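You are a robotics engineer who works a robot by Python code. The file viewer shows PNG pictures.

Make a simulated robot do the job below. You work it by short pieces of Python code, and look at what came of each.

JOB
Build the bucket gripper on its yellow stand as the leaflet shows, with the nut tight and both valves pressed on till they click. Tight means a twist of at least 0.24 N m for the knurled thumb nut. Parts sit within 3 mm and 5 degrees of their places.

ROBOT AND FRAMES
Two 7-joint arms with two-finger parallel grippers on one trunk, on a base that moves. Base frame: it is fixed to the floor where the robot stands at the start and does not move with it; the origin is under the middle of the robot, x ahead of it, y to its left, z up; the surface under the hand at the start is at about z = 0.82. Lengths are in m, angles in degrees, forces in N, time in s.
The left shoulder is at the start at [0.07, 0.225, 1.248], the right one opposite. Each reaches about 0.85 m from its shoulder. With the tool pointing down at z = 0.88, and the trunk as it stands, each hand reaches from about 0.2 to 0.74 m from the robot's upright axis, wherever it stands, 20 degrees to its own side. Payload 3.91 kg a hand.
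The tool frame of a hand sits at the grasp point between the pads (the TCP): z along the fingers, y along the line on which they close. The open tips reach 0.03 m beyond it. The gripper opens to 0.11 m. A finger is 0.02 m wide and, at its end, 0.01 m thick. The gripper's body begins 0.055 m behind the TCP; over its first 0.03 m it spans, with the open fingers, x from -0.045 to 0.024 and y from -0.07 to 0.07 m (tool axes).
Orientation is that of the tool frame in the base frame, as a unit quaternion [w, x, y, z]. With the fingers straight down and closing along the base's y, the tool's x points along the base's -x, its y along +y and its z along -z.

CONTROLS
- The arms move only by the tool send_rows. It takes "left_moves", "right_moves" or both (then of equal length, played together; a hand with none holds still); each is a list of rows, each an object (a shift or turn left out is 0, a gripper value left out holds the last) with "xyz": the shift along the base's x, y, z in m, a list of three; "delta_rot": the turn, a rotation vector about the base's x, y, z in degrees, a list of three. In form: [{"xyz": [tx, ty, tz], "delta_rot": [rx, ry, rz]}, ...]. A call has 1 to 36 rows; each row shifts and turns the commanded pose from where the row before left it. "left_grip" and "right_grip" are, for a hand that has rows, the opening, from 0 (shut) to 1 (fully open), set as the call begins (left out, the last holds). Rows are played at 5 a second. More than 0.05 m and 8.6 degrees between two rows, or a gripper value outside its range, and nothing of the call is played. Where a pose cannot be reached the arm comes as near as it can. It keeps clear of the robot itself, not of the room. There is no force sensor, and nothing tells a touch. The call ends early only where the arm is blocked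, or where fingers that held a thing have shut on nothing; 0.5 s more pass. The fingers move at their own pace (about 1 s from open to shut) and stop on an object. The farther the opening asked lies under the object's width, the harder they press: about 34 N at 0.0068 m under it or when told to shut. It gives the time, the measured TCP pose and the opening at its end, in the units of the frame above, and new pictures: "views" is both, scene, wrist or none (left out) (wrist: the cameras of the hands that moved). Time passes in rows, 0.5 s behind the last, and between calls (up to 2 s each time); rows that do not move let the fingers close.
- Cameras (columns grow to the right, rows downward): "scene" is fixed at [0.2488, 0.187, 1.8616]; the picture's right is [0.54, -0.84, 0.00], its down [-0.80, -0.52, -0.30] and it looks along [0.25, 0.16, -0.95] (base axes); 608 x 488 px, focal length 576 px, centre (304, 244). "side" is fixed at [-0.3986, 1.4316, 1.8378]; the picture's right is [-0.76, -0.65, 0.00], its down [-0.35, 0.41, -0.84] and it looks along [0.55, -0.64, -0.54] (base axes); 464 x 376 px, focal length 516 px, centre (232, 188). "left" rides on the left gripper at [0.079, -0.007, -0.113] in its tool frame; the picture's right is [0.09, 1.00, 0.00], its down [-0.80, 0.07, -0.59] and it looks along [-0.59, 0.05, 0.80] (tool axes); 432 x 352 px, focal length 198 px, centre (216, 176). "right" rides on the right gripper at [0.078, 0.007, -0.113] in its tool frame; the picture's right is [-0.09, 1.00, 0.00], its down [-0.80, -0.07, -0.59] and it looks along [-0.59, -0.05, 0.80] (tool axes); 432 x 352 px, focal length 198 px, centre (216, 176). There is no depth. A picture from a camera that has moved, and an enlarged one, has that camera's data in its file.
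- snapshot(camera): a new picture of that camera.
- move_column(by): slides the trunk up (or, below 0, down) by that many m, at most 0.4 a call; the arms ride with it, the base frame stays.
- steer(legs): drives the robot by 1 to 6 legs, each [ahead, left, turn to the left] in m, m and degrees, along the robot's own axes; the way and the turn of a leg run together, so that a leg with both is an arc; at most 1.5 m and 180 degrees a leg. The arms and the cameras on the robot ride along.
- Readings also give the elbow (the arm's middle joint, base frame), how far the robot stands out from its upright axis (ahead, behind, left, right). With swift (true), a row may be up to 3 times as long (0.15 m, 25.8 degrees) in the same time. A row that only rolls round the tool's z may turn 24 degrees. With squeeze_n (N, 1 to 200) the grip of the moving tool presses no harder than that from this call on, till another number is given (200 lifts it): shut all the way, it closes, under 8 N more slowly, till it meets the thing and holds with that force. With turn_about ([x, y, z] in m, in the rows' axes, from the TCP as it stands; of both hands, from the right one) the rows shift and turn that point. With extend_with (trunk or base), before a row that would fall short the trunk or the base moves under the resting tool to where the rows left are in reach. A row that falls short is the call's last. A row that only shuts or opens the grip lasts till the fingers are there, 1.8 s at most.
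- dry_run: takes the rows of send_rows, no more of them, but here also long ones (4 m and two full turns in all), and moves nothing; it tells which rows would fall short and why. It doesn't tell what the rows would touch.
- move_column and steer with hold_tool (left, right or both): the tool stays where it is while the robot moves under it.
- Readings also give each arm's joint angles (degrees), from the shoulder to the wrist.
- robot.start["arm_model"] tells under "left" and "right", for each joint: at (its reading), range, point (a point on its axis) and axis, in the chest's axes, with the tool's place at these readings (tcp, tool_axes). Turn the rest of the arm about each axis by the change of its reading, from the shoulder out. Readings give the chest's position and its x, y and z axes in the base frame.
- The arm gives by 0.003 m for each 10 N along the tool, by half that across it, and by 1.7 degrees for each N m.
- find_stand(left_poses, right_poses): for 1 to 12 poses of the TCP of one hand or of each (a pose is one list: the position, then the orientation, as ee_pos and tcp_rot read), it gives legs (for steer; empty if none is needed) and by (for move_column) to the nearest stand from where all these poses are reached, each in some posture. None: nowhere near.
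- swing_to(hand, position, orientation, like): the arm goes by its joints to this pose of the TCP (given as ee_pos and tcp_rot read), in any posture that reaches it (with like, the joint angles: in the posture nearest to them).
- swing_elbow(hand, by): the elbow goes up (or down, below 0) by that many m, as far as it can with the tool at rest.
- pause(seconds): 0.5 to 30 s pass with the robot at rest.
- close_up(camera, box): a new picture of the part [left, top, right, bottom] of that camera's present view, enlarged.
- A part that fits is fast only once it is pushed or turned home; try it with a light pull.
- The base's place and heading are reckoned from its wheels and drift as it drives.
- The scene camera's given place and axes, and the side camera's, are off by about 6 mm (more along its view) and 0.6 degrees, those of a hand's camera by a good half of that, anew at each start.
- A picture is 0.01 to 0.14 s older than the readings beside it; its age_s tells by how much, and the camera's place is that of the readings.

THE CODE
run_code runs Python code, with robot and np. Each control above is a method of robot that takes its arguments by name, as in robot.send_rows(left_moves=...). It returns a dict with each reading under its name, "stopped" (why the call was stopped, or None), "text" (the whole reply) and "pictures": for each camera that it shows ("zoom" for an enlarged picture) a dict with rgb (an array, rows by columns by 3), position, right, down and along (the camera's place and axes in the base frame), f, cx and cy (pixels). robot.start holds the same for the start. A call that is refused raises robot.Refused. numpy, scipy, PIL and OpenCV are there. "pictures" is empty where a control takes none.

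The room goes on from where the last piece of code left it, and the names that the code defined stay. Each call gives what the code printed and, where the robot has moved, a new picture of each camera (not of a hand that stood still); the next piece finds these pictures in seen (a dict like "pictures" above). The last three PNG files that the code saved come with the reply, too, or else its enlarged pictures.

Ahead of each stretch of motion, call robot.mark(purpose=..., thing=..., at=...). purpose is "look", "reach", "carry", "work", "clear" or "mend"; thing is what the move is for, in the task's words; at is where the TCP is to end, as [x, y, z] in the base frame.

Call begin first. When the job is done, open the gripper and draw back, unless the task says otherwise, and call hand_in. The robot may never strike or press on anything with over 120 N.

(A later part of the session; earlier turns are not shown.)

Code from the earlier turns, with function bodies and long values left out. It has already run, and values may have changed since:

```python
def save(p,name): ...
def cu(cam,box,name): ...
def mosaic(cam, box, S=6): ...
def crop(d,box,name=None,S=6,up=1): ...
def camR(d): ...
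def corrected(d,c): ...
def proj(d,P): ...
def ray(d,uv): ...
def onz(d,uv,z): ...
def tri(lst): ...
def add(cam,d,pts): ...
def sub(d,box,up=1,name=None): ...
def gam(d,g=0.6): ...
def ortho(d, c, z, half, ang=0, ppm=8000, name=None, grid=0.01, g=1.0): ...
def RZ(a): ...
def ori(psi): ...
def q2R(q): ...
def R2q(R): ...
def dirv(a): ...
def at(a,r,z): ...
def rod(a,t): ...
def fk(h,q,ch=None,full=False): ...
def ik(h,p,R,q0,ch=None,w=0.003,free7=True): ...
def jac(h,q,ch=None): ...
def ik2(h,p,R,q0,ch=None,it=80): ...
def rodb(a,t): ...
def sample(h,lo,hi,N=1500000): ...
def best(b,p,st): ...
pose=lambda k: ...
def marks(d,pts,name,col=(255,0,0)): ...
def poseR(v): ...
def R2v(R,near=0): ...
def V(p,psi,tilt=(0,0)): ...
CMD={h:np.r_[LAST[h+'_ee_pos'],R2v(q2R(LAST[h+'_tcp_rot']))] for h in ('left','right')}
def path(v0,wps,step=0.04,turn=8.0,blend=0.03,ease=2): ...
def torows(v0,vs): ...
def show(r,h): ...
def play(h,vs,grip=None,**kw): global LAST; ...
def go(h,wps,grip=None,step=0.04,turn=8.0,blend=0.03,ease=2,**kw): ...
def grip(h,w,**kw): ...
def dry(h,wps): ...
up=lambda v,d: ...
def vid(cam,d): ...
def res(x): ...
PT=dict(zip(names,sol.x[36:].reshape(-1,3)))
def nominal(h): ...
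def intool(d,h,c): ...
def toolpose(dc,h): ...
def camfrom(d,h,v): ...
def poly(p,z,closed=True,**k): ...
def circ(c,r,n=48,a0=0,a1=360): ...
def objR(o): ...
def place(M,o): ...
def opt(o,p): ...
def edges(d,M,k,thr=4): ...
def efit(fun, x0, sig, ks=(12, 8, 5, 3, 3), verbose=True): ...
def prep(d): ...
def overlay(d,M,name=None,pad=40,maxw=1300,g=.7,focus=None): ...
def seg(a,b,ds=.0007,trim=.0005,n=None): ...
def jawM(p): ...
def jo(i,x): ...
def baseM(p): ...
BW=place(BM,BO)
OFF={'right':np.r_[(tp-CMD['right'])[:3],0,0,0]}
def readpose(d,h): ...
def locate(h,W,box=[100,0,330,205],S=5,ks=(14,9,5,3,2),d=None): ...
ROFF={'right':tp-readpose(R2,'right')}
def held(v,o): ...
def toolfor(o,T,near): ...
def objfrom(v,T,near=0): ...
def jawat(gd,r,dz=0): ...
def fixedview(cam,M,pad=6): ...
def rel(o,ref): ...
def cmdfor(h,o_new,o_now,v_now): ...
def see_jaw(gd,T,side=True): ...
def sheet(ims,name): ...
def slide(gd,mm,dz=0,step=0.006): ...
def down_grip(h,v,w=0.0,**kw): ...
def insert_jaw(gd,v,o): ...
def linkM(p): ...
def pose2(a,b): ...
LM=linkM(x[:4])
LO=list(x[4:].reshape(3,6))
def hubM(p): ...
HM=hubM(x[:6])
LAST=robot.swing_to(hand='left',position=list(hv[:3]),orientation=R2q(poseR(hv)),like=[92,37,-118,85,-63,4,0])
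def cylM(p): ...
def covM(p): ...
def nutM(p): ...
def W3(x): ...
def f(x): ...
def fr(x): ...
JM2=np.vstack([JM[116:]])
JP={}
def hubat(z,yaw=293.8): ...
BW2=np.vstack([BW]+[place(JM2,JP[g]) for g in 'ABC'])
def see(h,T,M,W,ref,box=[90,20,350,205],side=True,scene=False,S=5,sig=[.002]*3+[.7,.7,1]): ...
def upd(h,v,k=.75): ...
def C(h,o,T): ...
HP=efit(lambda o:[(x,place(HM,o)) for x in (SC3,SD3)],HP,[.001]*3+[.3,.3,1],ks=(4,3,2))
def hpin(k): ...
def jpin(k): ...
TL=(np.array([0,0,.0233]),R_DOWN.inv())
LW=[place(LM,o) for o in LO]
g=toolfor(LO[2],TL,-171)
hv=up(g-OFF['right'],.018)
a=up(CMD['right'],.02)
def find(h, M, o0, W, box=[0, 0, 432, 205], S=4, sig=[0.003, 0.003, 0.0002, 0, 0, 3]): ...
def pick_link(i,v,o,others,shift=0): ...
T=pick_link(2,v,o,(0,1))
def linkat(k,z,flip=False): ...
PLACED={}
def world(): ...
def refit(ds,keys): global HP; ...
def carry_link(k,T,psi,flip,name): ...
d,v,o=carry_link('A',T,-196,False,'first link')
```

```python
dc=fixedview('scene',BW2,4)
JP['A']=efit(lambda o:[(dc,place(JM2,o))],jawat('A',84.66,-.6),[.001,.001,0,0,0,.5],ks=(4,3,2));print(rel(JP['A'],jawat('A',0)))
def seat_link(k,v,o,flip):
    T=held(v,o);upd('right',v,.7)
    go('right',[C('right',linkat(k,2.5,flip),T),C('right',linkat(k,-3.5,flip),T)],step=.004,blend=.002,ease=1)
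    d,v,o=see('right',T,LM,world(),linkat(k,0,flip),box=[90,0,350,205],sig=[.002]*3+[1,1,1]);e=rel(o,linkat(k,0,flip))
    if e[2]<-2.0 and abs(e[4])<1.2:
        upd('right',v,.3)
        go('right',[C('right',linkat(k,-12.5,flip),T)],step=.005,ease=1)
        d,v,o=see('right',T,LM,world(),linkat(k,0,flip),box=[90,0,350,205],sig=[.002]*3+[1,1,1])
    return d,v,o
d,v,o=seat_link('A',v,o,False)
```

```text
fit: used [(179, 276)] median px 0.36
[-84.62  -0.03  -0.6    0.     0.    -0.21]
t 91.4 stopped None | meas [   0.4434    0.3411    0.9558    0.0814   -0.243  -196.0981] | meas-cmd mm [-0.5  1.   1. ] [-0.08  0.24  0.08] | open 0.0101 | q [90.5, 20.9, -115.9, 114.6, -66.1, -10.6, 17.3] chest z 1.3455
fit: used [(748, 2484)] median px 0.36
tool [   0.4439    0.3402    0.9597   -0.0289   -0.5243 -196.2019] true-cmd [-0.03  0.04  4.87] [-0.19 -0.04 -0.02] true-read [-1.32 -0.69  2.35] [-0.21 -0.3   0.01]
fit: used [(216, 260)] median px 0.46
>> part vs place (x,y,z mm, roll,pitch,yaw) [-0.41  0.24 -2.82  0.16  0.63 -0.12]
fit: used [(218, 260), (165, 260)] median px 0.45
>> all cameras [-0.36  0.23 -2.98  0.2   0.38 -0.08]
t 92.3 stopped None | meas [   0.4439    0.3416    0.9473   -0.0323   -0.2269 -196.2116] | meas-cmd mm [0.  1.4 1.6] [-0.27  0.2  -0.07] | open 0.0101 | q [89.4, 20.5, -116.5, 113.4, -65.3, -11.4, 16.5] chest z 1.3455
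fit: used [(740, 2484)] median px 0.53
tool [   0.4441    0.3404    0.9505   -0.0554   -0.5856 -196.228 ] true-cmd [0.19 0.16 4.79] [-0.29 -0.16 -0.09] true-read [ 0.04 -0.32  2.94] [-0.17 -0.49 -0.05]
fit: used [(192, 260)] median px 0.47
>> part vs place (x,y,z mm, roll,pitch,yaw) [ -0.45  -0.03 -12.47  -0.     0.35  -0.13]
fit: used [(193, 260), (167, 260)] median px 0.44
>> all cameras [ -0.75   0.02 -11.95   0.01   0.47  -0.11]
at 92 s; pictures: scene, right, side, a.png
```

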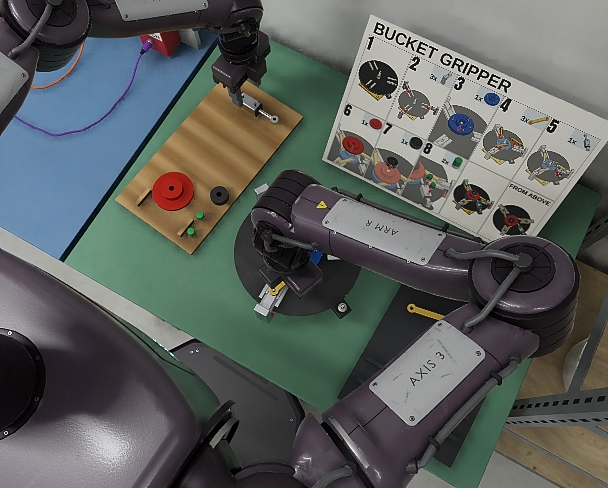

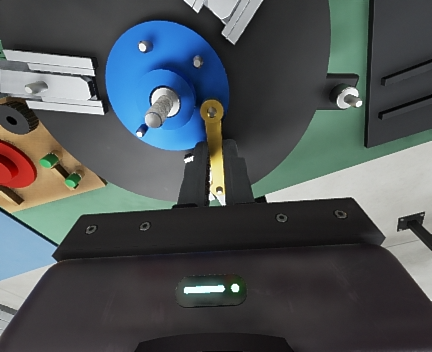

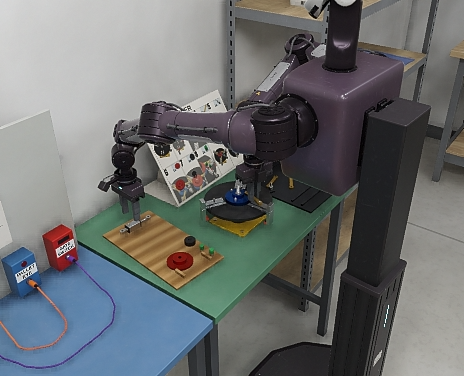

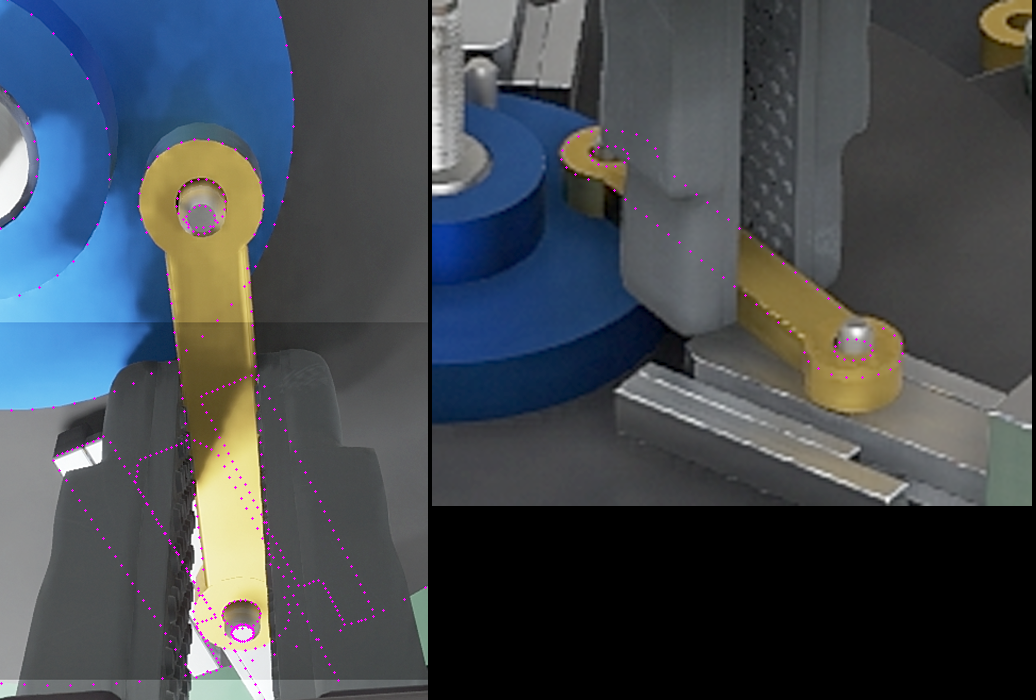

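```python
robot.mark(purpose='clear',thing='first link',at=list(CMD['right'][:3]+[0,0,.05]))
grip('right',0.021);PLACED['A']=(LM,linkat('A',-12.8))
OFFD=OFF['right'].copy();OFF['right']=np.r_[0,-.0003,.0047,.15,.2,.15]
g=toolfor(LO[0],TL,-256)
robot.mark(purpose='reach',thing='second link',at=list(g[:3]))
hv=up(g-OFF['right'],.018);a=CMD['right'].copy();a[2]=1.01;b=hv.copy();b[2]=0.99
go('right',[a,b,hv],blend=0.035,ease=3)
d,v,o,n=find('right',LM,LO[0],np.vstack([LW[1],BW]))
dc=fixedview('scene',BW2,6);refit([dc],'ABC')
overlay(dc,world()[::3],'b.png',maxw=800)
```

```text
t 93.0 stopped None | meas [   0.4444    0.3414    0.9473    0.3242   -0.1619 -196.2116] | meas-cmd mm [0.5 1.2 1.6] [ 0.09  0.26 -0.07] | open 0.0207 | q [89.3, 21.0, -116.5, 113.6, -64.9, -11.5, 16.1] chest z 1.3455
t 97.0 stopped None | meas [   0.5401    0.1059    0.8792   -0.1207   -0.3418 -255.7801] | meas-cmd mm [-0.6  1.3  3.9] [ 0.03 -0.14  0.28] | open 0.0207 | q [82.8, 51.3, -120.7, 94.0, -53.6, -7.4, 27.3] chest z 1.3489
fit: used [(457, 1756)] median px 0.37
tool [   0.5397    0.1048    0.8814   -0.1485   -0.3131 -255.7862] true-cmd [-1.02  0.18  6.15] [ 0.   -0.11  0.27] true-read [-0.48 -0.6   2.44] [0.02 0.06 0.07]
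fit: used [(242, 260)] median px 0.28
>> part moved by [ 0.05 -0.01 -0.04  0.    0.   -0.03] edges seen 0.93
fit: used [(368, 420)] median px 0.23
hub moved [ 0.24  0.08  0.    0.04 -0.15  0.37] yaw 294.33761291651814
fit: used [(245, 276)] median px 0.29
A [-84.36   0.03  -0.6    0.     0.    -0.07] pins apart 0.0690241823676091
fit: used [(272, 276)] median px 0.27
B [-84.87  -0.32  -0.6    0.     0.     0.12] pins apart 0.06983617471653078
fit: used [(259, 276)] median px 0.25
C [-84.31  -0.27  -0.6    0.     0.    -0.19] pins apart 0.06858527776858146
at 97 s; pictures: scene, right, side, a.png, b.png
```

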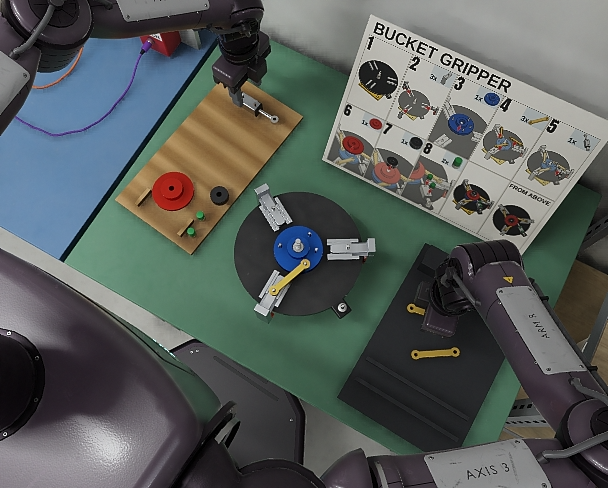

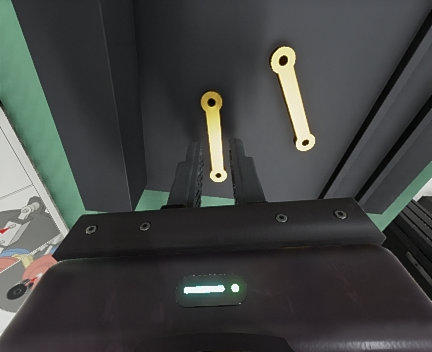

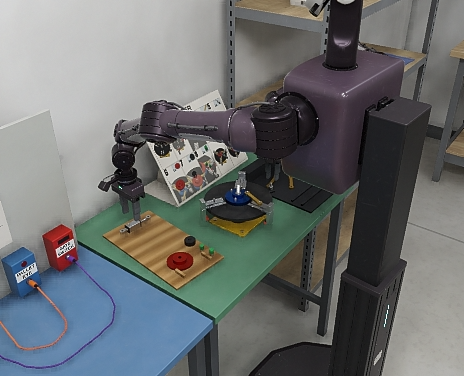

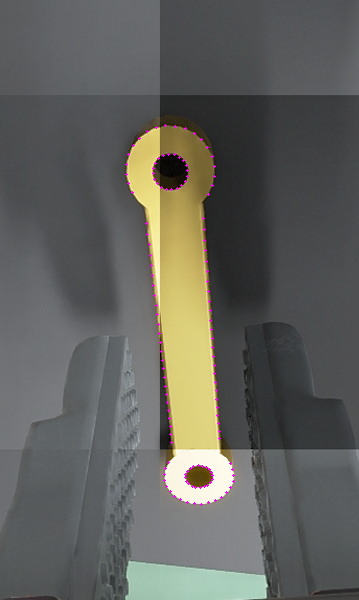

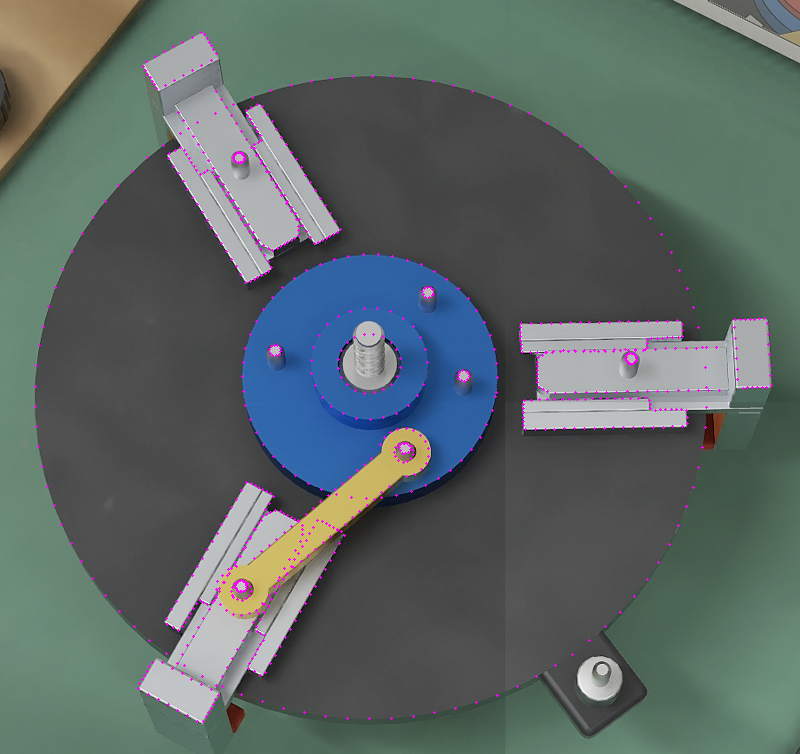

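```python
T=pick_link(0,v,o,(1,),shift=-.001)
assert .009<LAST['right_opening']<.0115 and .0222<T[0][2]<.0255
OFFT=OFF['right'].copy();OFF['right']=np.r_[-.0006,.0003,.0047,0,0,.1]
d,v,o=carry_link('B',T,-256,True,'second link')
```

```text
t 98.1 stopped None | meas [   0.5405    0.105     0.8587    0.2312    0.1105 -255.7801] | meas-cmd mm [-1.   1.5  2.1] [0.31 0.15 0.36] | open 0.0207 | q [80.2, 49.8, -120.9, 90.7, -51.3, -6.7, 25.9] chest z 1.3489
t 98.8 stopped None | meas [   0.5401    0.105     0.8587   -0.1408   -0.1809 -255.7801] | meas-cmd mm [-1.4  1.5  2.1] [-0.07 -0.14  0.36] | open 0.0098 | q [80.2, 49.7, -121.0, 91.0, -51.4, -7.3, 26.1] chest z 1.3489
fit: used [(451, 1756)] median px 0.74
tool [   0.5405    0.1038    0.8637   -1.2622   -0.3672 -255.6866] true-cmd [-0.97  0.33  7.04] [-1.19 -0.32  0.46] true-read [ 0.81 -1.13  4.13] [-1.31 -0.21  0.2 ]
fit: used [(223, 260)] median px 0.39
[-0.19  0.09  0.38  0.01  0.21  0.12]
in tool [-0.0009 -0.0002  0.0246]
t 102.0 stopped None | meas [   0.5339    0.3193    0.9678   -0.7647   -0.4201 -256.0313] | meas-cmd mm [-1.   1.2  2.6] [ 0.29 -0.11  0.42] | open 0.0098 | q [88.5, 23.7, -110.3, 99.3, -70.1, -5.5, 60.9] chest z 1.3518
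fit: used [(1171, 2744)] median px 0.47
tool [   0.5334    0.3185    0.9717   -0.9024   -0.3917 -256.2111] true-cmd [-1.48  0.44  6.46] [ 0.15 -0.08  0.24] true-read [ 0.21 -1.42  3.69] [-0.22 -0.04 -0.07]
fit: used [(193, 260)] median px 0.42
>> part vs place (x,y,z mm, roll,pitch,yaw) [ 0.35  0.82  7.4  -0.13 -0.05  0.21]
fit: used [(184, 260), (157, 260)] median px 0.4
>> all cameras [-0.14  0.86  8.21 -0.12  0.26  0.18]
fit: used [(173, 420), (353, 420)] median px 0.26
hub moved [ 0.12  0.05  0.    0.04 -0.15  0.23] yaw 294.5664475583743
fit: used [(166, 276), (117, 276)] median px 0.51
B [-84.82  -0.35  -0.6    0.     0.     0.14] pins apart 0.06979271911196862
>> link vs pins [ 0.31  0.88  7.4  -0.13 -0.05  0.3 ]
at 102 s; pictures: scene, right, side, a.png
```

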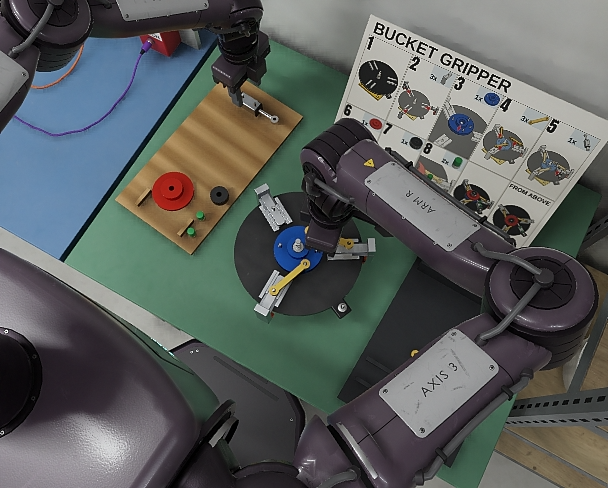

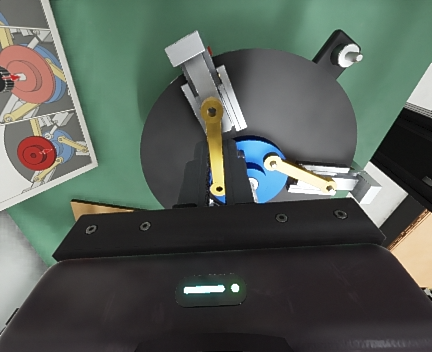

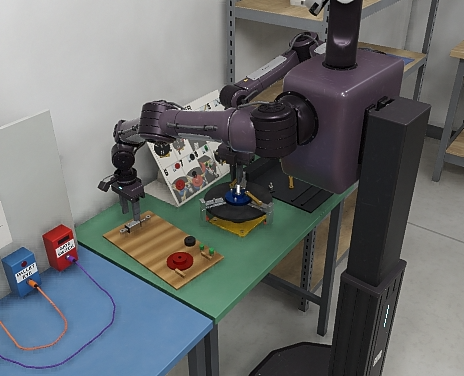

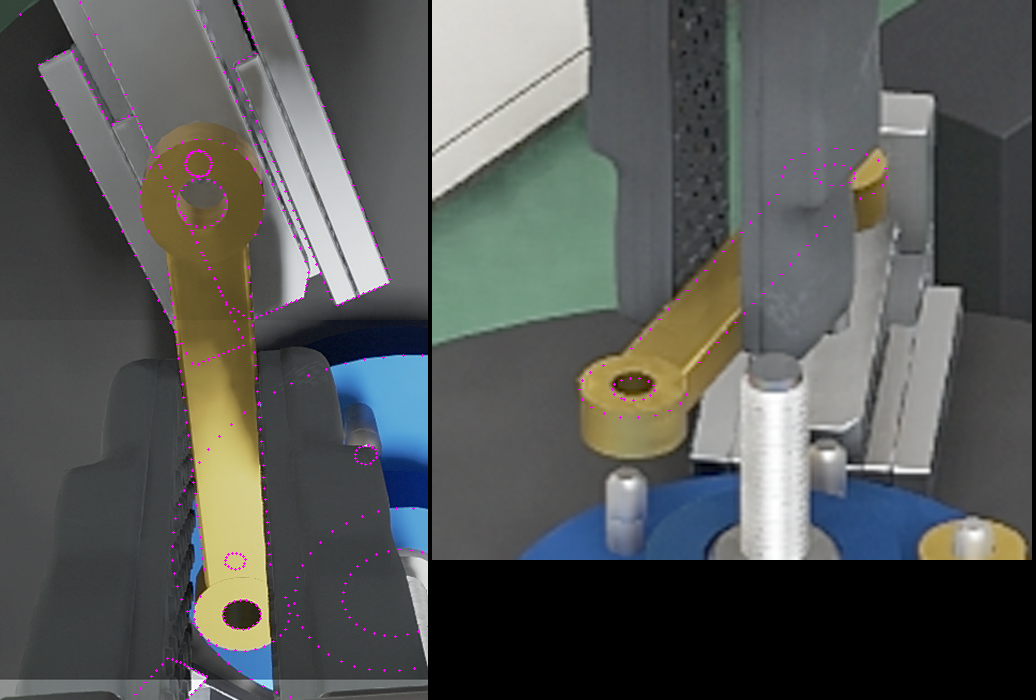

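```python
def locate(h,W,box=[100,0,330,205],S=5,ks=(14,9,5,3,2),d=None):
    d=d or prep(mosaic(h,box,S));rp=readpose(d,h)
    v0=rp+ROFF[h];v0[:3]=(v0[:3]+np.array(LAST[h+'_ee_pos'])+ROFF[h][:3])/2
    v=efit(lambda v:[(camfrom(d,h,v),W)],v0,[.002]*3+[.03,.03,.06],ks=ks)
    f=lambda e:(np.round(e[:3]*1000,2),np.round(e[3:],2))
    print('tool',v,'true-cmd',*f(v-CMD[h]),'true-read',*f(v-rp))
    return camfrom(d,h,v),v
ROFF['right']=np.r_[-.0002,-.0007,.0033,-.08,-.08,.03]
d,v=locate('right',world(),[90,0,400,205])
ds=fixedview('side',place(LM,o),10);dc=fixedview('scene',place(LM,o),10)
LM3=np.vstack([LM,circ((34.58,0,-8),8.04,30,-60,100)])
for Ti in (T,TL):
    o=efit(lambda o:[(d,place(LM,o))],objfrom(v,Ti,104),[.002]*3+[1,.3,1],ks=(6,3,2));print(rel(o,linkat('B',0,True)))
    o=efit(lambda o:[(d,place(LM,o)),(ds,place(LM3,o)),(dc,place(LM,o))],o,[.002]*3+[1,.3,1],ks=(3,2,2));print(rel(o,linkat('B',0,True)),held(v,o)[0])
sheet([overlay(x,place(LM3,o)[::2],maxw=700,pad=30) for x in (d,ds,dc)],'a.png')
```

```text
fit: used [(1254, 2744)] median px 0.47
tool [   0.5334    0.3184    0.9716   -0.7793   -0.4053 -256.1861] true-cmd [-1.5   0.34  6.39] [ 0.28 -0.1   0.26] true-read [ 0.19 -1.52  3.62] [-0.09 -0.06 -0.04]
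fit: used [(197, 260)] median px 0.45
[ 0.17  0.91  7.64 -0.09  0.14  0.32]
fit: used [(195, 260), (185, 290), (116, 260)] median px 0.45
[-0.08  0.94  8.42  0.04  0.74  0.29] [-0.0005 -0.0002  0.0234]
fit: used [(197, 260)] median px 0.44
[-0.12  0.96  8.44 -0.23  0.82  0.31]
fit: used [(195, 260), (185, 290), (116, 260)] median px 0.48
[-0.09  0.95  8.47 -0.22  0.8   0.28] [-0.0004 -0.0002  0.0234]
at 102 s; pictures: a.png
```

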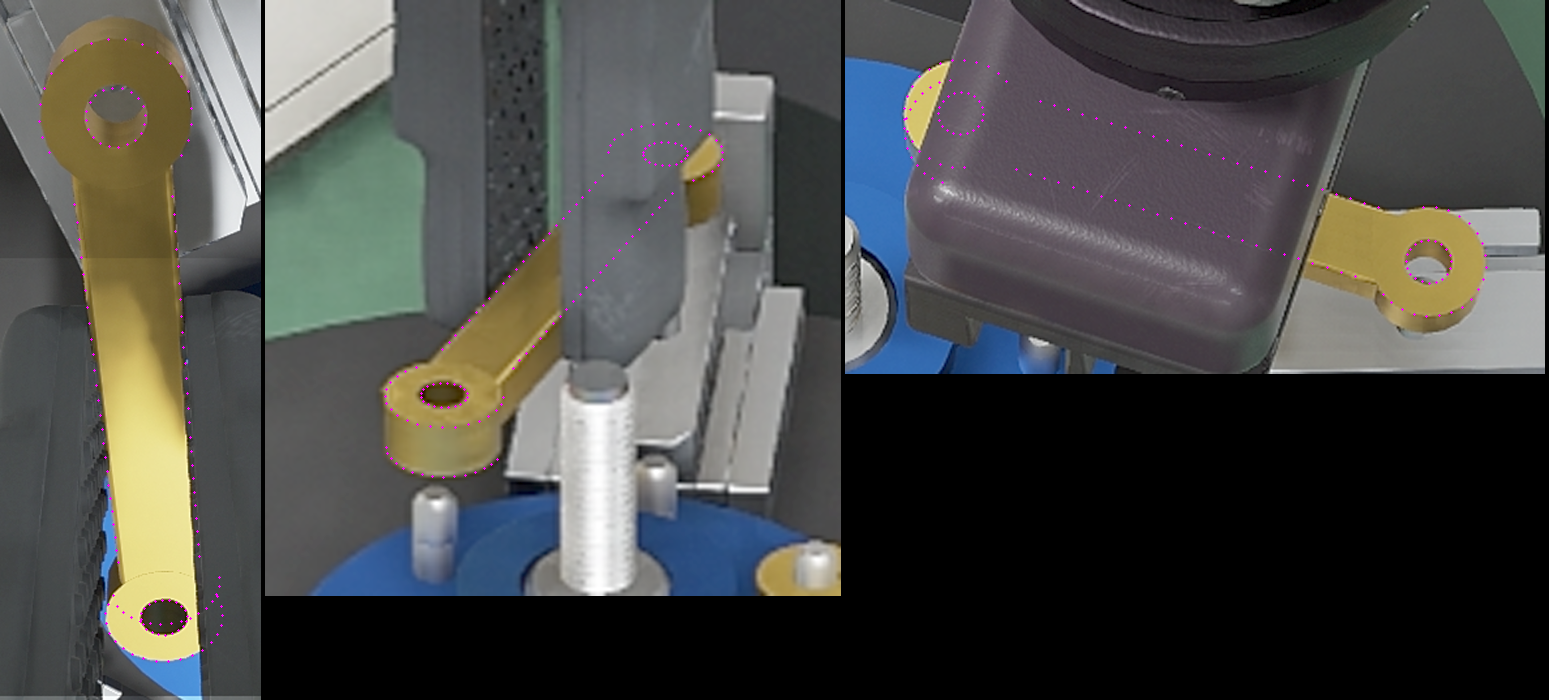

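```python
d,v,o=seat_link('B',v,o,True)
```

```text
t 103.9 stopped None | meas [   0.535     0.3192    0.9573   -0.322    -0.0381 -256.514 ] | meas-cmd mm [-0.7  1.1  3.5] [-0.07 -0.1   0.17] | open 0.0098 | q [87.0, 23.8, -110.8, 97.8, -68.7, -5.9, 59.8] chest z 1.3518
fit: used [(1063, 2744)] median px 0.64
tool [   0.5345    0.3173    0.9596   -0.3496   -0.0225 -256.6411] true-cmd [-1.19 -0.79  5.79] [-0.1  -0.09  0.04] true-read [-1.42 -0.76  2.9 ] [-0.09 -0.08 -0.04]
fit: used [(203, 260)] median px 0.47
>> part vs place (x,y,z mm, roll,pitch,yaw) [-1.26  0.23 -3.58 -0.07  0.36 -0.1 ]
fit: used [(201, 260), (171, 260)] median px 0.47
>> all cameras [-1.21  0.21 -3.66 -0.1   0.28 -0.12]
t 104.9 stopped None | meas [   0.5344    0.3183    0.9478   -0.0519   -0.251  -256.514 ] | meas-cmd mm [-1.3 -0.2  3. ] [ 0.11 -0.32  0.12] | open 0.0098 | q [86.0, 23.7, -111.3, 97.0, -67.5, -6.8, 59.0] chest z 1.3519
fit: used [(833, 2744)] median px 0.66
tool [   0.5347    0.3175    0.9503   -0.0858   -0.2553 -256.6632] true-cmd [-0.99 -0.95  5.49] [ 0.07 -0.33 -0.03] true-read [-1.04 -0.52  3.62] [-0.09 -0.08 -0.03]
fit: used [(190, 260)] median px 0.5
>> part vs place (x,y,z mm, roll,pitch,yaw) [ -0.77  -0.14 -13.72  -0.33  -0.63  -0.13]
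fit: used [(183, 260), (169, 260)] median px 0.38
>> all cameras [ -1.35  -0.07 -12.69  -0.19  -0.18  -0.12]
at 105 s; pictures: scene, right, side, a.png
```

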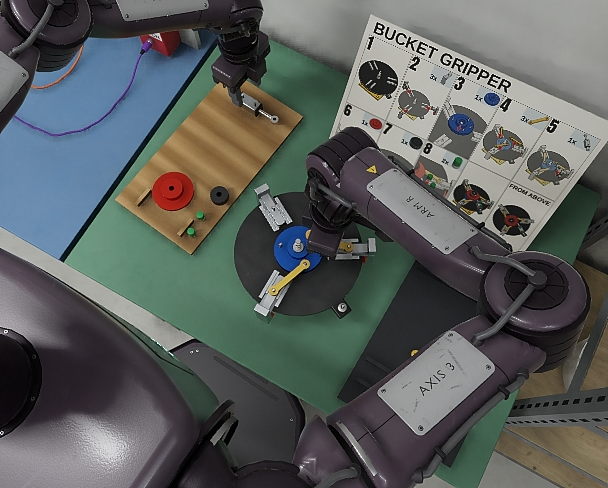

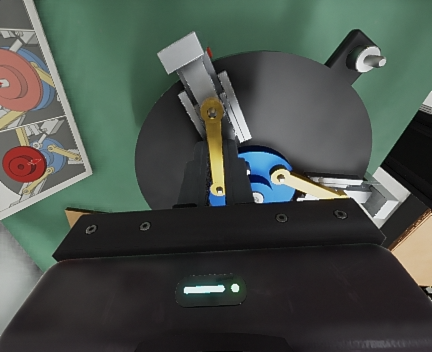

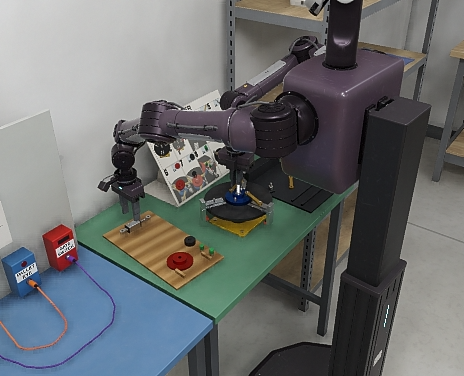

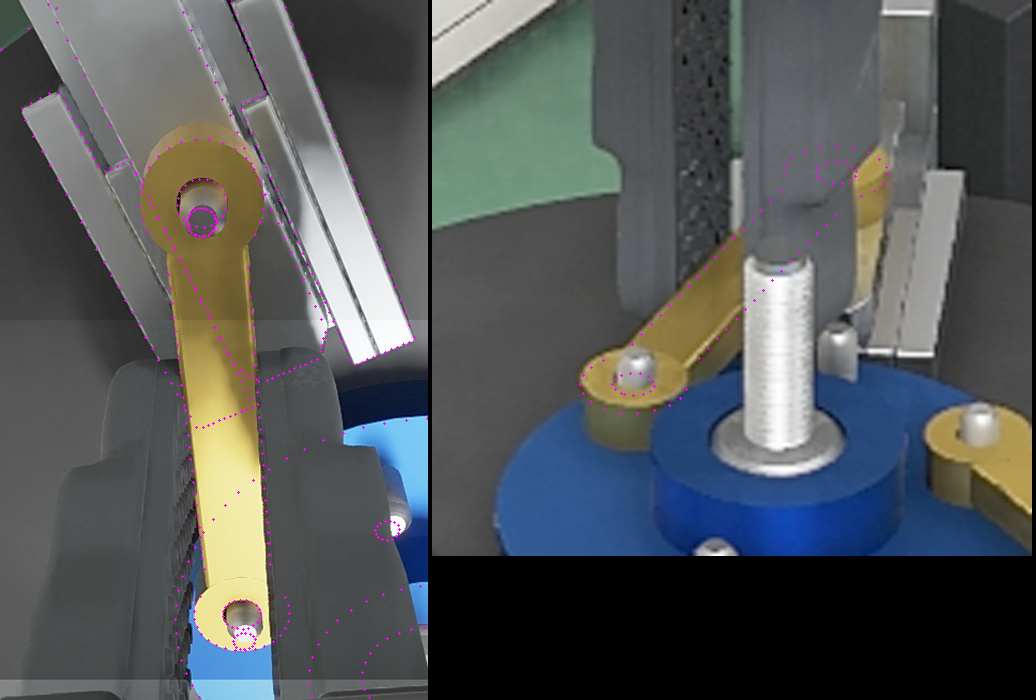

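```python
dc=fixedview('scene',BW2,6);ds=fixedview('side',BW2,4)
HP[5]-=1.5
def refit(ds,keys):
    global HP
    h0=HP;HP=efit(lambda o:[(x,place(HM,o)) for x in ds],HP,[.001,.001,0,0,0,3],ks=(8,5,3,2));print('hub moved',rel(HP,h0),'yaw',HP[5],'cyl pins apart',np.linalg.norm(hpin('cyl')-PT['anch']))
    for gd in keys:
        JP[gd]=efit(lambda o:[(ds[0],place(JM2,o))],JP[gd],[.002,.002,0,0,0,.5],ks=(8,5,3,2));print(gd,rel(JP[gd],jawat(gd,0)),'pins apart',np.linalg.norm(hpin(gd)-jpin(gd)))
refit([dc,ds],'ABC')
overlay(dc,world()[::3],'b.png',maxw=800)
```

```text
fit: used [(265, 420), (347, 420)] median px 0.25
hub moved [ 0.43 -0.12  0.    0.04 -0.15 -0.27] yaw 292.79923315660795 cyl pins apart 0.10483843577693691
fit: used [(240, 276)] median px 0.27
A [-84.36   0.03  -0.6    0.     0.    -0.1 ] pins apart 0.06854164492876598
fit: used [(199, 276)] median px 0.37
B [-85.39  -0.03  -0.6    0.     0.     0.58] pins apart 0.06909034364931402
fit: used [(257, 276)] median px 0.25
C [-84.3   -0.27  -0.6    0.     0.    -0.2 ] pins apart 0.06804374845745316
at 105 s; pictures: b.png
```

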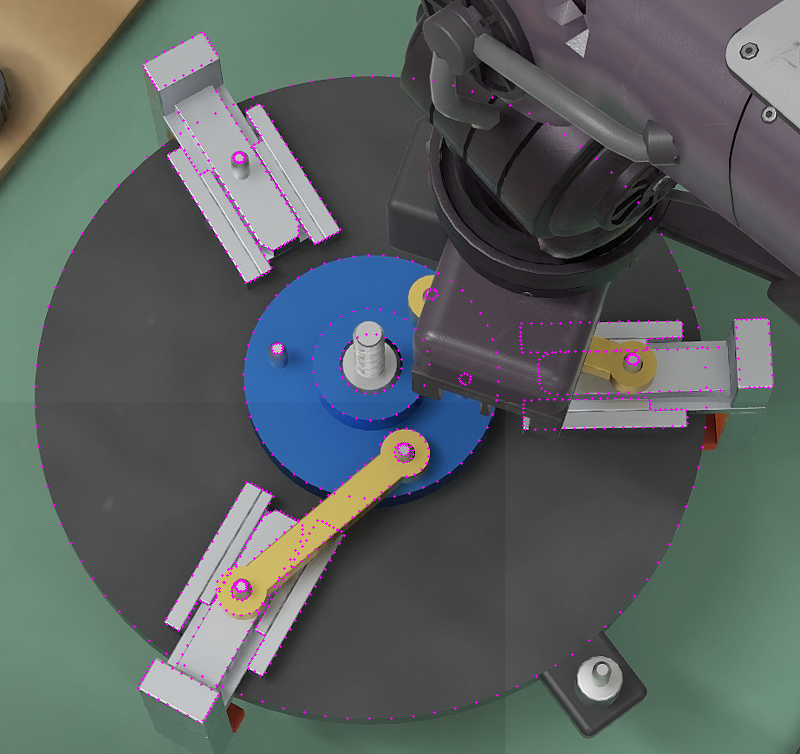

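```python
play('right',[CMD['right']+np.r_[dirv(103.6)*.0008,0,0,0]])
robot.mark(purpose='clear',thing='second link',at=list(CMD['right'][:3]+[0,0,.05]))
grip('right',0.019);PLACED['B']=(LM,linkat('B',-12.8))
OFFD=OFF['right'].copy();OFF['right']=np.r_[-.0005,0,.0054,.1,.1,.2]
g=toolfor(LO[1],TL,-233)
robot.mark(purpose='reach',thing='third link',at=list(g[:3]))
hv=up(g-OFF['right'],.018);a=CMD['right'].copy();a[2]=1.01;b=hv.copy();b[2]=0.99
go('right',[a,b,hv],blend=0.035,ease=3)
d,v,o,n=find('right',LM,LO[1],None,box=[140,50,300,205],S=5)
dc=fixedview('scene',BW2,6);refit([dc],'ABC')
overlay(dc,world()[::3],'b.png',maxw=700)
```

```text
t 105.2 stopped None | meas [   0.5345    0.3184    0.9478   -0.232    -0.109  -256.514 ] | meas-cmd mm [-1.  -0.8  3. ] [-0.07 -0.18  0.12] | open 0.0098 | q [86.0, 23.5, -111.3, 96.8, -67.7, -6.6, 59.0] chest z 1.3519
t 106.1 stopped None | meas [   0.5361    0.3189    0.9488   -0.2318   -0.1094 -256.3531] | meas-cmd mm [ 0.6 -0.3  4. ] [-0.07 -0.18  0.28] | open 0.019 | q [86.0, 23.5, -111.3, 96.8, -67.7, -6.6, 58.9] chest z 1.3518
t 109.9 stopped None | meas [   0.4847    0.0646    0.8761    0.1024   -0.0514 -233.335 ] | meas-cmd mm [-0.3  1.3  1.5] [0.2  0.05 0.36] | open 0.019 | q [82.3, 63.5, -122.4, 102.6, -51.7, -11.5, -0.8] chest z 1.3477
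fit: used [(231, 260)] median px 0.27
tool [   0.4847    0.0638    0.8796    0.1331   -0.1508 -233.3126] true-cmd [-0.36  0.45  5.01] [ 0.23 -0.05  0.38] true-read [-0.75 -1.31  1.96] [-0.08 -0.08  0.04]
fit: used [(230, 260)] median px 0.27
>> part moved by [-0.    0.    0.    0.    0.   -0.02] edges seen 0.89
fit: used [(356, 420)] median px 0.24
hub moved [-0.05 -0.01  0.    0.05 -0.15 -0.02] yaw 292.7781813549553 cyl pins apart 0.10484981972849697
fit: used [(240, 276)] median px 0.27
A [-84.37   0.04  -0.6    0.     0.    -0.1 ] pins apart 0.06850073231561918
fit: used [(246, 276)] median px 0.27
B [-85.48   0.02  -0.6    0.     0.     0.66] pins apart 0.06923730405696413
fit: used [(257, 276)] median px 0.25
C [-84.3   -0.27  -0.6    0.     0.    -0.2 ] pins apart 0.06802022681094305
at 110 s; pictures: scene, right, side, a.png, b.png
```

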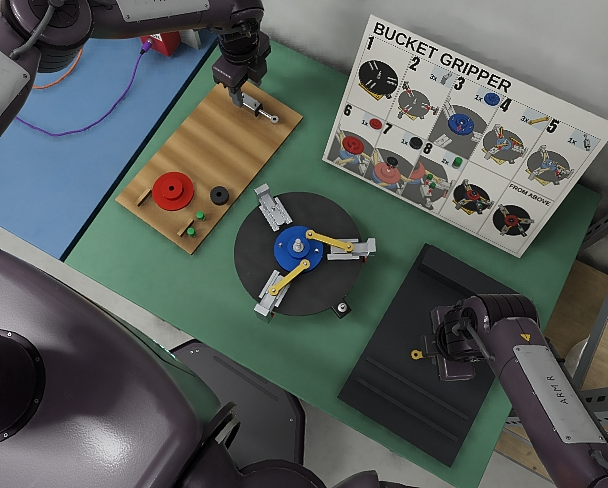

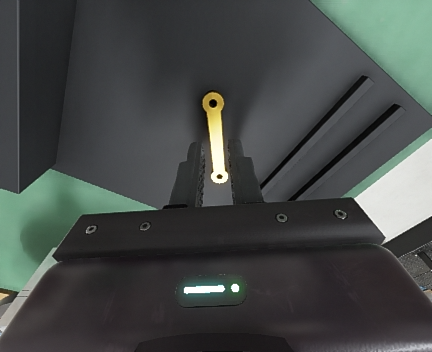

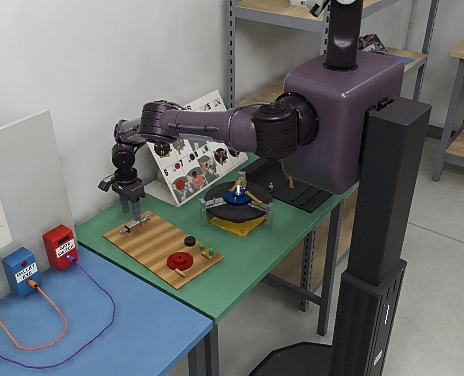

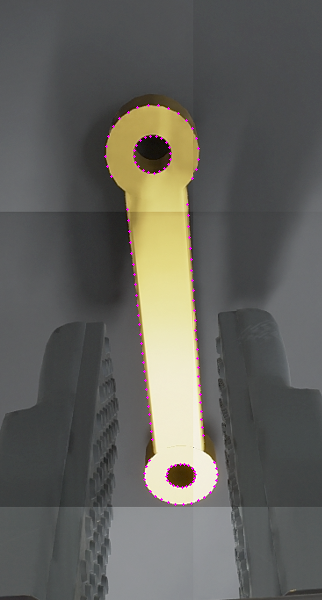

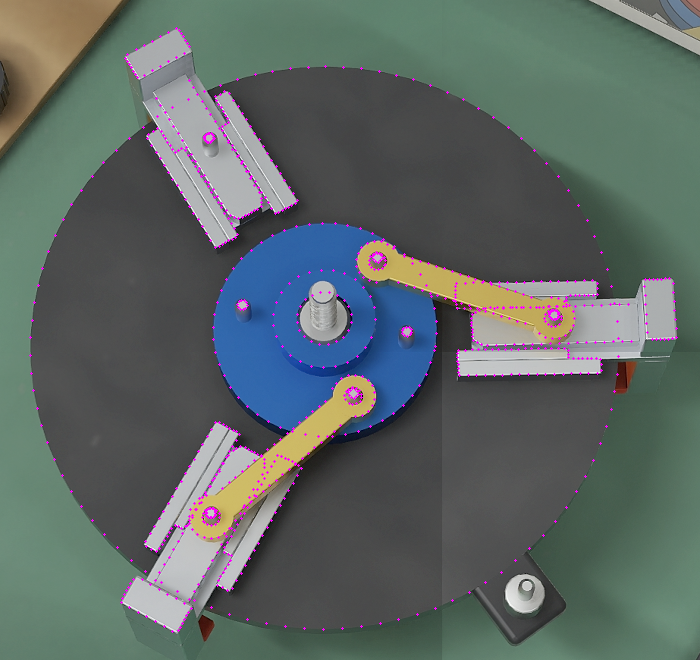

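```python
T=pick_link(1,v,o,())
assert .009<LAST['right_opening']<.0115 and .0222<T[0][2]<.0255
OFF['right']=np.r_[-.001,-.0004,.0052,0.1,-.1,.1]
d,v,o=carry_link('C',T,-316,False,'third link')
```

```text
t 110.8 stopped None | meas [   0.4852    0.0635    0.8593    0.1024   -0.0514 -233.335 ] | meas-cmd mm [0.3 0.4 2.5] [ 0.27 -0.03  0.47] | open 0.019 | q [79.9, 61.9, -122.6, 99.9, -49.2, -11.5, -1.7] chest z 1.3477
t 111.6 stopped None | meas [   0.4857    0.0636    0.8594    0.2561   -0.0016 -233.8473] | meas-cmd mm [0.8 0.5 2.6] [ 0.42  0.02 -0.05] | open 0.01 | q [79.8, 61.8, -122.5, 99.8, -49.3, -11.4, -1.3] chest z 1.3477
fit: used [(218, 1496)] median px 0.52
tool [   0.4852    0.0622    0.8622    0.1321   -0.0516 -233.8136] true-cmd [ 0.24 -0.93  5.4 ] [ 0.3  -0.03 -0.01] true-read [-0.04 -1.08  4.08] [-0.08 -0.08  0.07]
fit: used [(212, 260)] median px 0.33
[-0.01 -0.04  0.01 -0.    0.04 -0.15]
in tool [-0.0013 -0.0001  0.0236]
t 116.4 stopped None | meas [   0.5081    0.4084    0.9654   -0.0634   -0.1492 -316.0566] | meas-cmd mm [0.  1.3 1.7] [ 0.04 -0.09  0.35] | open 0.01 | q [90.5, 8.3, -112.7, 95.1, -67.3, -1.9, 132.3] chest z 1.3485
fit: used [(853, 3004)] median px 0.53
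tool [   0.5081    0.4065    0.9692    0.0355   -0.2252 -316.207 ] true-cmd [ 0.   -0.64  5.54] [ 0.14 -0.16  0.2 ] true-read [-1.27  0.32  2.42] [-0.1   0.04 -0.05]
fit: used [(205, 260)] median px 0.58
>> part vs place (x,y,z mm, roll,pitch,yaw) [ 0.6  -0.87  5.91 -0.02 -0.02  0.03]
fit: used [(206, 260), (221, 260)] median px 0.49
>> all cameras [ 0.76 -0.89  5.63 -0.02 -0.12  0.04]
fit: used [(306, 420), (314, 420)] median px 0.49
hub moved [-0.01  0.01  0.    0.05 -0.15 -0.12] yaw 292.65783783664955 cyl pins apart 0.10481410059333736
fit: used [(19, 276)] median px 1.01
C [-84.52  -0.82  -0.6    0.     0.    -0.28] pins apart 0.06795881149411942
>> link vs pins [ 0.54 -1.16  5.91 -0.02 -0.02 -0.49]
at 116 s; pictures: scene, right, side, a.png
```

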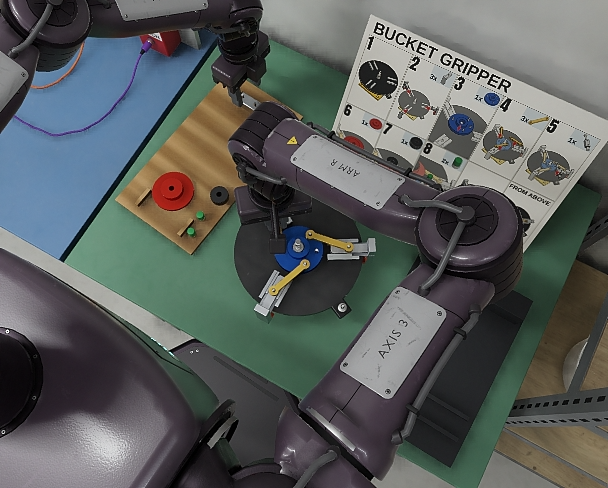

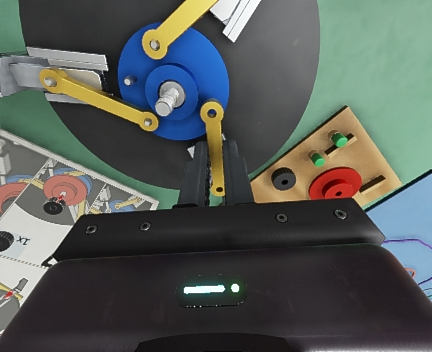

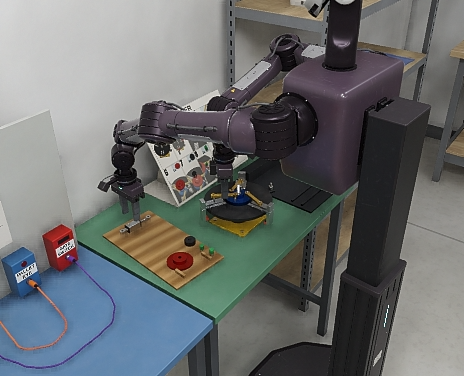

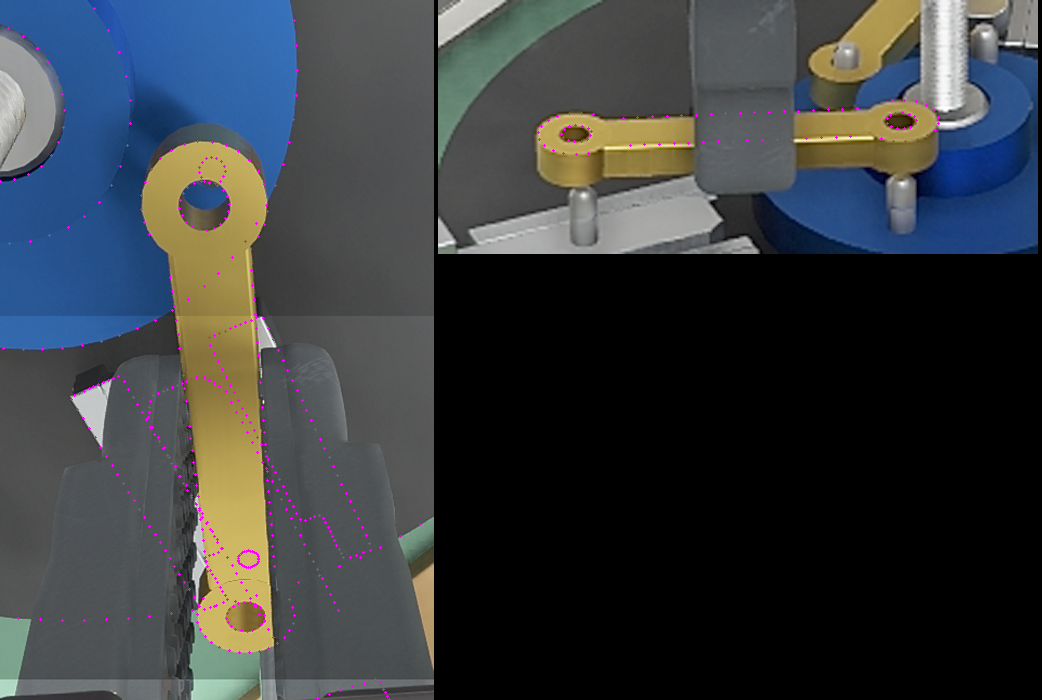

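```python
JP['C']=efit(lambda o:[(dc,place(JM2,o))],jawat('C',84.3,-.6),[.001,.001,0,0,0,.5],ks=(4,3,2));print(rel(JP['C'],jawat('C',0)))
d,v,o=seat_link('C',v,o,False)
```

```text
fit: used [(257, 276)] median px 0.25
[-84.3   -0.27  -0.6    0.     0.    -0.17]
t 117.4 stopped None | meas [   0.5077    0.4078    0.9569   -0.0634   -0.1492 -316.0566] | meas-cmd mm [0.3 0.5 2.5] [ 0.03 -0.1   0.33] | open 0.01 | q [89.4, 7.9, -113.3, 94.4, -66.6, -2.7, 131.9] chest z 1.3485
fit: used [(821, 3004)] median px 0.6
tool [   0.5068    0.4068    0.9596   -0.0657   -0.1047 -316.1946] true-cmd [-0.63 -0.43  5.27] [ 0.03 -0.05  0.19] true-read [ 0.28 -0.09  3.38] [-0.09  0.03 -0.03]
fit: used [(206, 260)] median px 0.58
>> part vs place (x,y,z mm, roll,pitch,yaw) [-0.25  0.33 -3.56 -0.01  0.28  0.03]
fit: used [(210, 260), (221, 260)] median px 0.49
>> all cameras [-0.36  0.35 -3.24 -0.07  0.36  0.01]
t 118.3 stopped None | meas [   0.5075    0.4079    0.9484   -0.0634   -0.1492 -316.0566] | meas-cmd mm [0.  0.7 3. ] [ 0.01 -0.07  0.34] | open 0.01 | q [88.4, 7.8, -114.0, 93.7, -65.8, -3.6, 131.5] chest z 1.3485
fit: used [(768, 3004)] median px 0.56
tool [   0.5067    0.4065    0.9509   -0.024    -0.0592 -316.1686] true-cmd [-0.8  -0.68  5.43] [0.04 0.02 0.23] true-read [-0.71  0.    2.88] [-0.06  0.27 -0.08]
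fit: used [(185, 260)] median px 0.53
>> part vs place (x,y,z mm, roll,pitch,yaw) [ -0.12  -0.31 -13.62   0.17  -0.23  -0.72]
fit: used [(181, 260), (205, 260)] median px 0.44
>> all cameras [ -0.57  -0.28 -12.68  -0.01   0.37  -0.83]
at 118 s; pictures: scene, right, side, a.png
```

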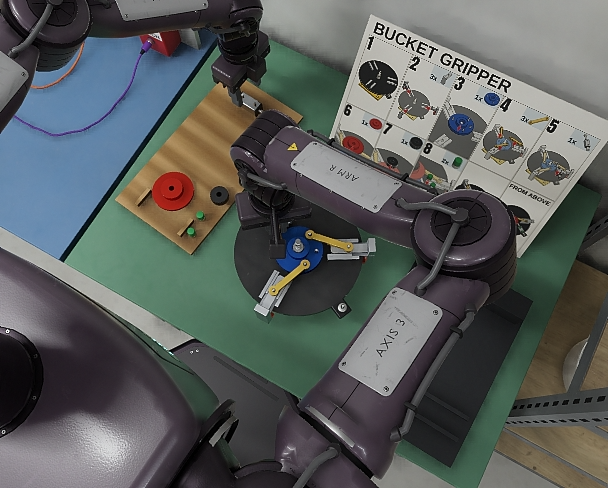

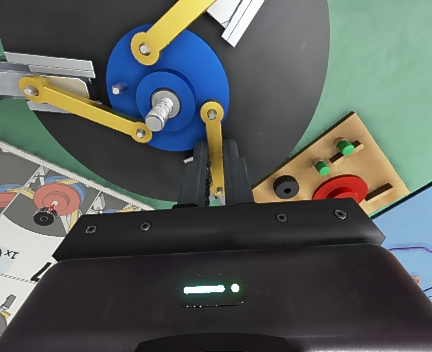

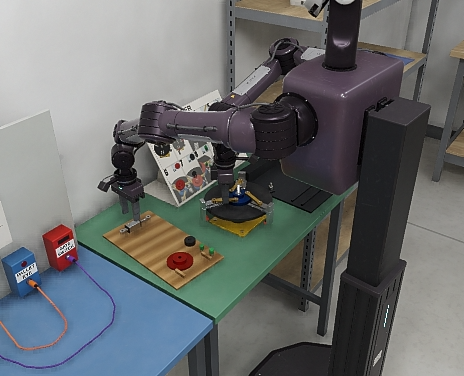

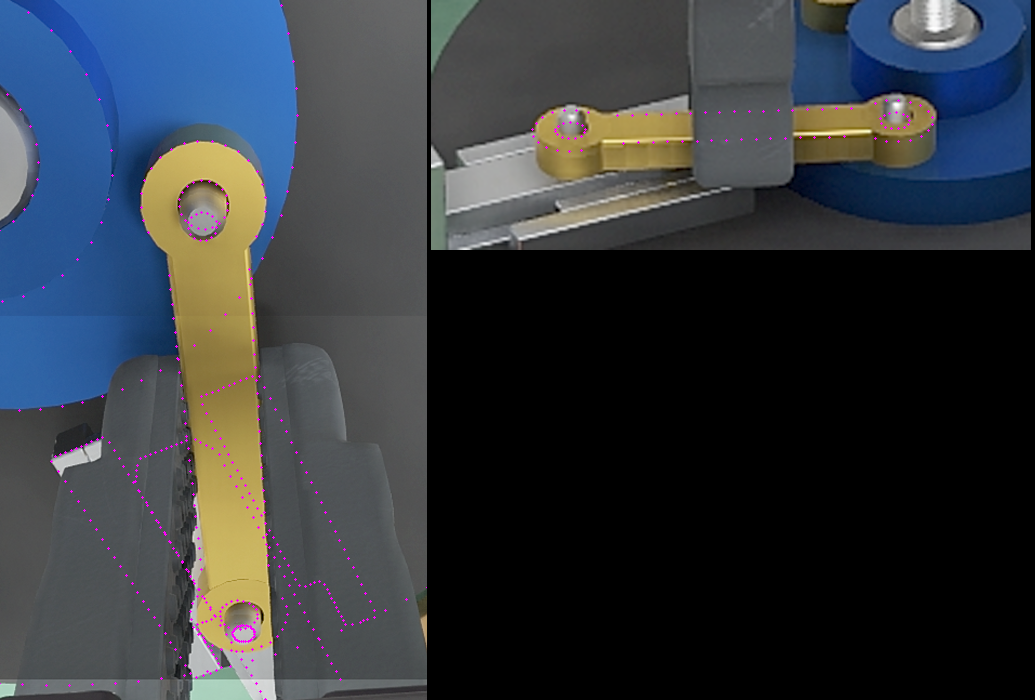

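```python
park=V([.55,.09,1.0],-248,33*dirv(22)[:2])
a=CMD['right'].copy();a[2]=1.04;b=V([.53,.22,1.04],-275,18*dirv(22)[:2])
dry('right',[a,b,park])
robot.mark(purpose='clear',thing='third link',at=list(park[:3]))
grip('right',0.021);PLACED['C']=(LM,linkat('C',-12.8))
vs=path(CMD['right'],[a,b,park],blend=.035,ease=3)
k=int(np.argmax(vs[:,2]>1.02))+1;print(k,len(vs))
```

```text
3 every row is in reach
t 119.0 stopped None | meas [   0.5066    0.4075    0.9478   -0.0634   -0.1492 -316.0566] | meas-cmd mm [-0.9  0.3  2.4] [ 0.01 -0.07  0.34] | open 0.0209 | q [88.3, 7.7, -114.0, 93.6, -65.8, -3.6, 131.4] chest z 1.3485
4 15
at 119 s; pictures: scene, right, side
```

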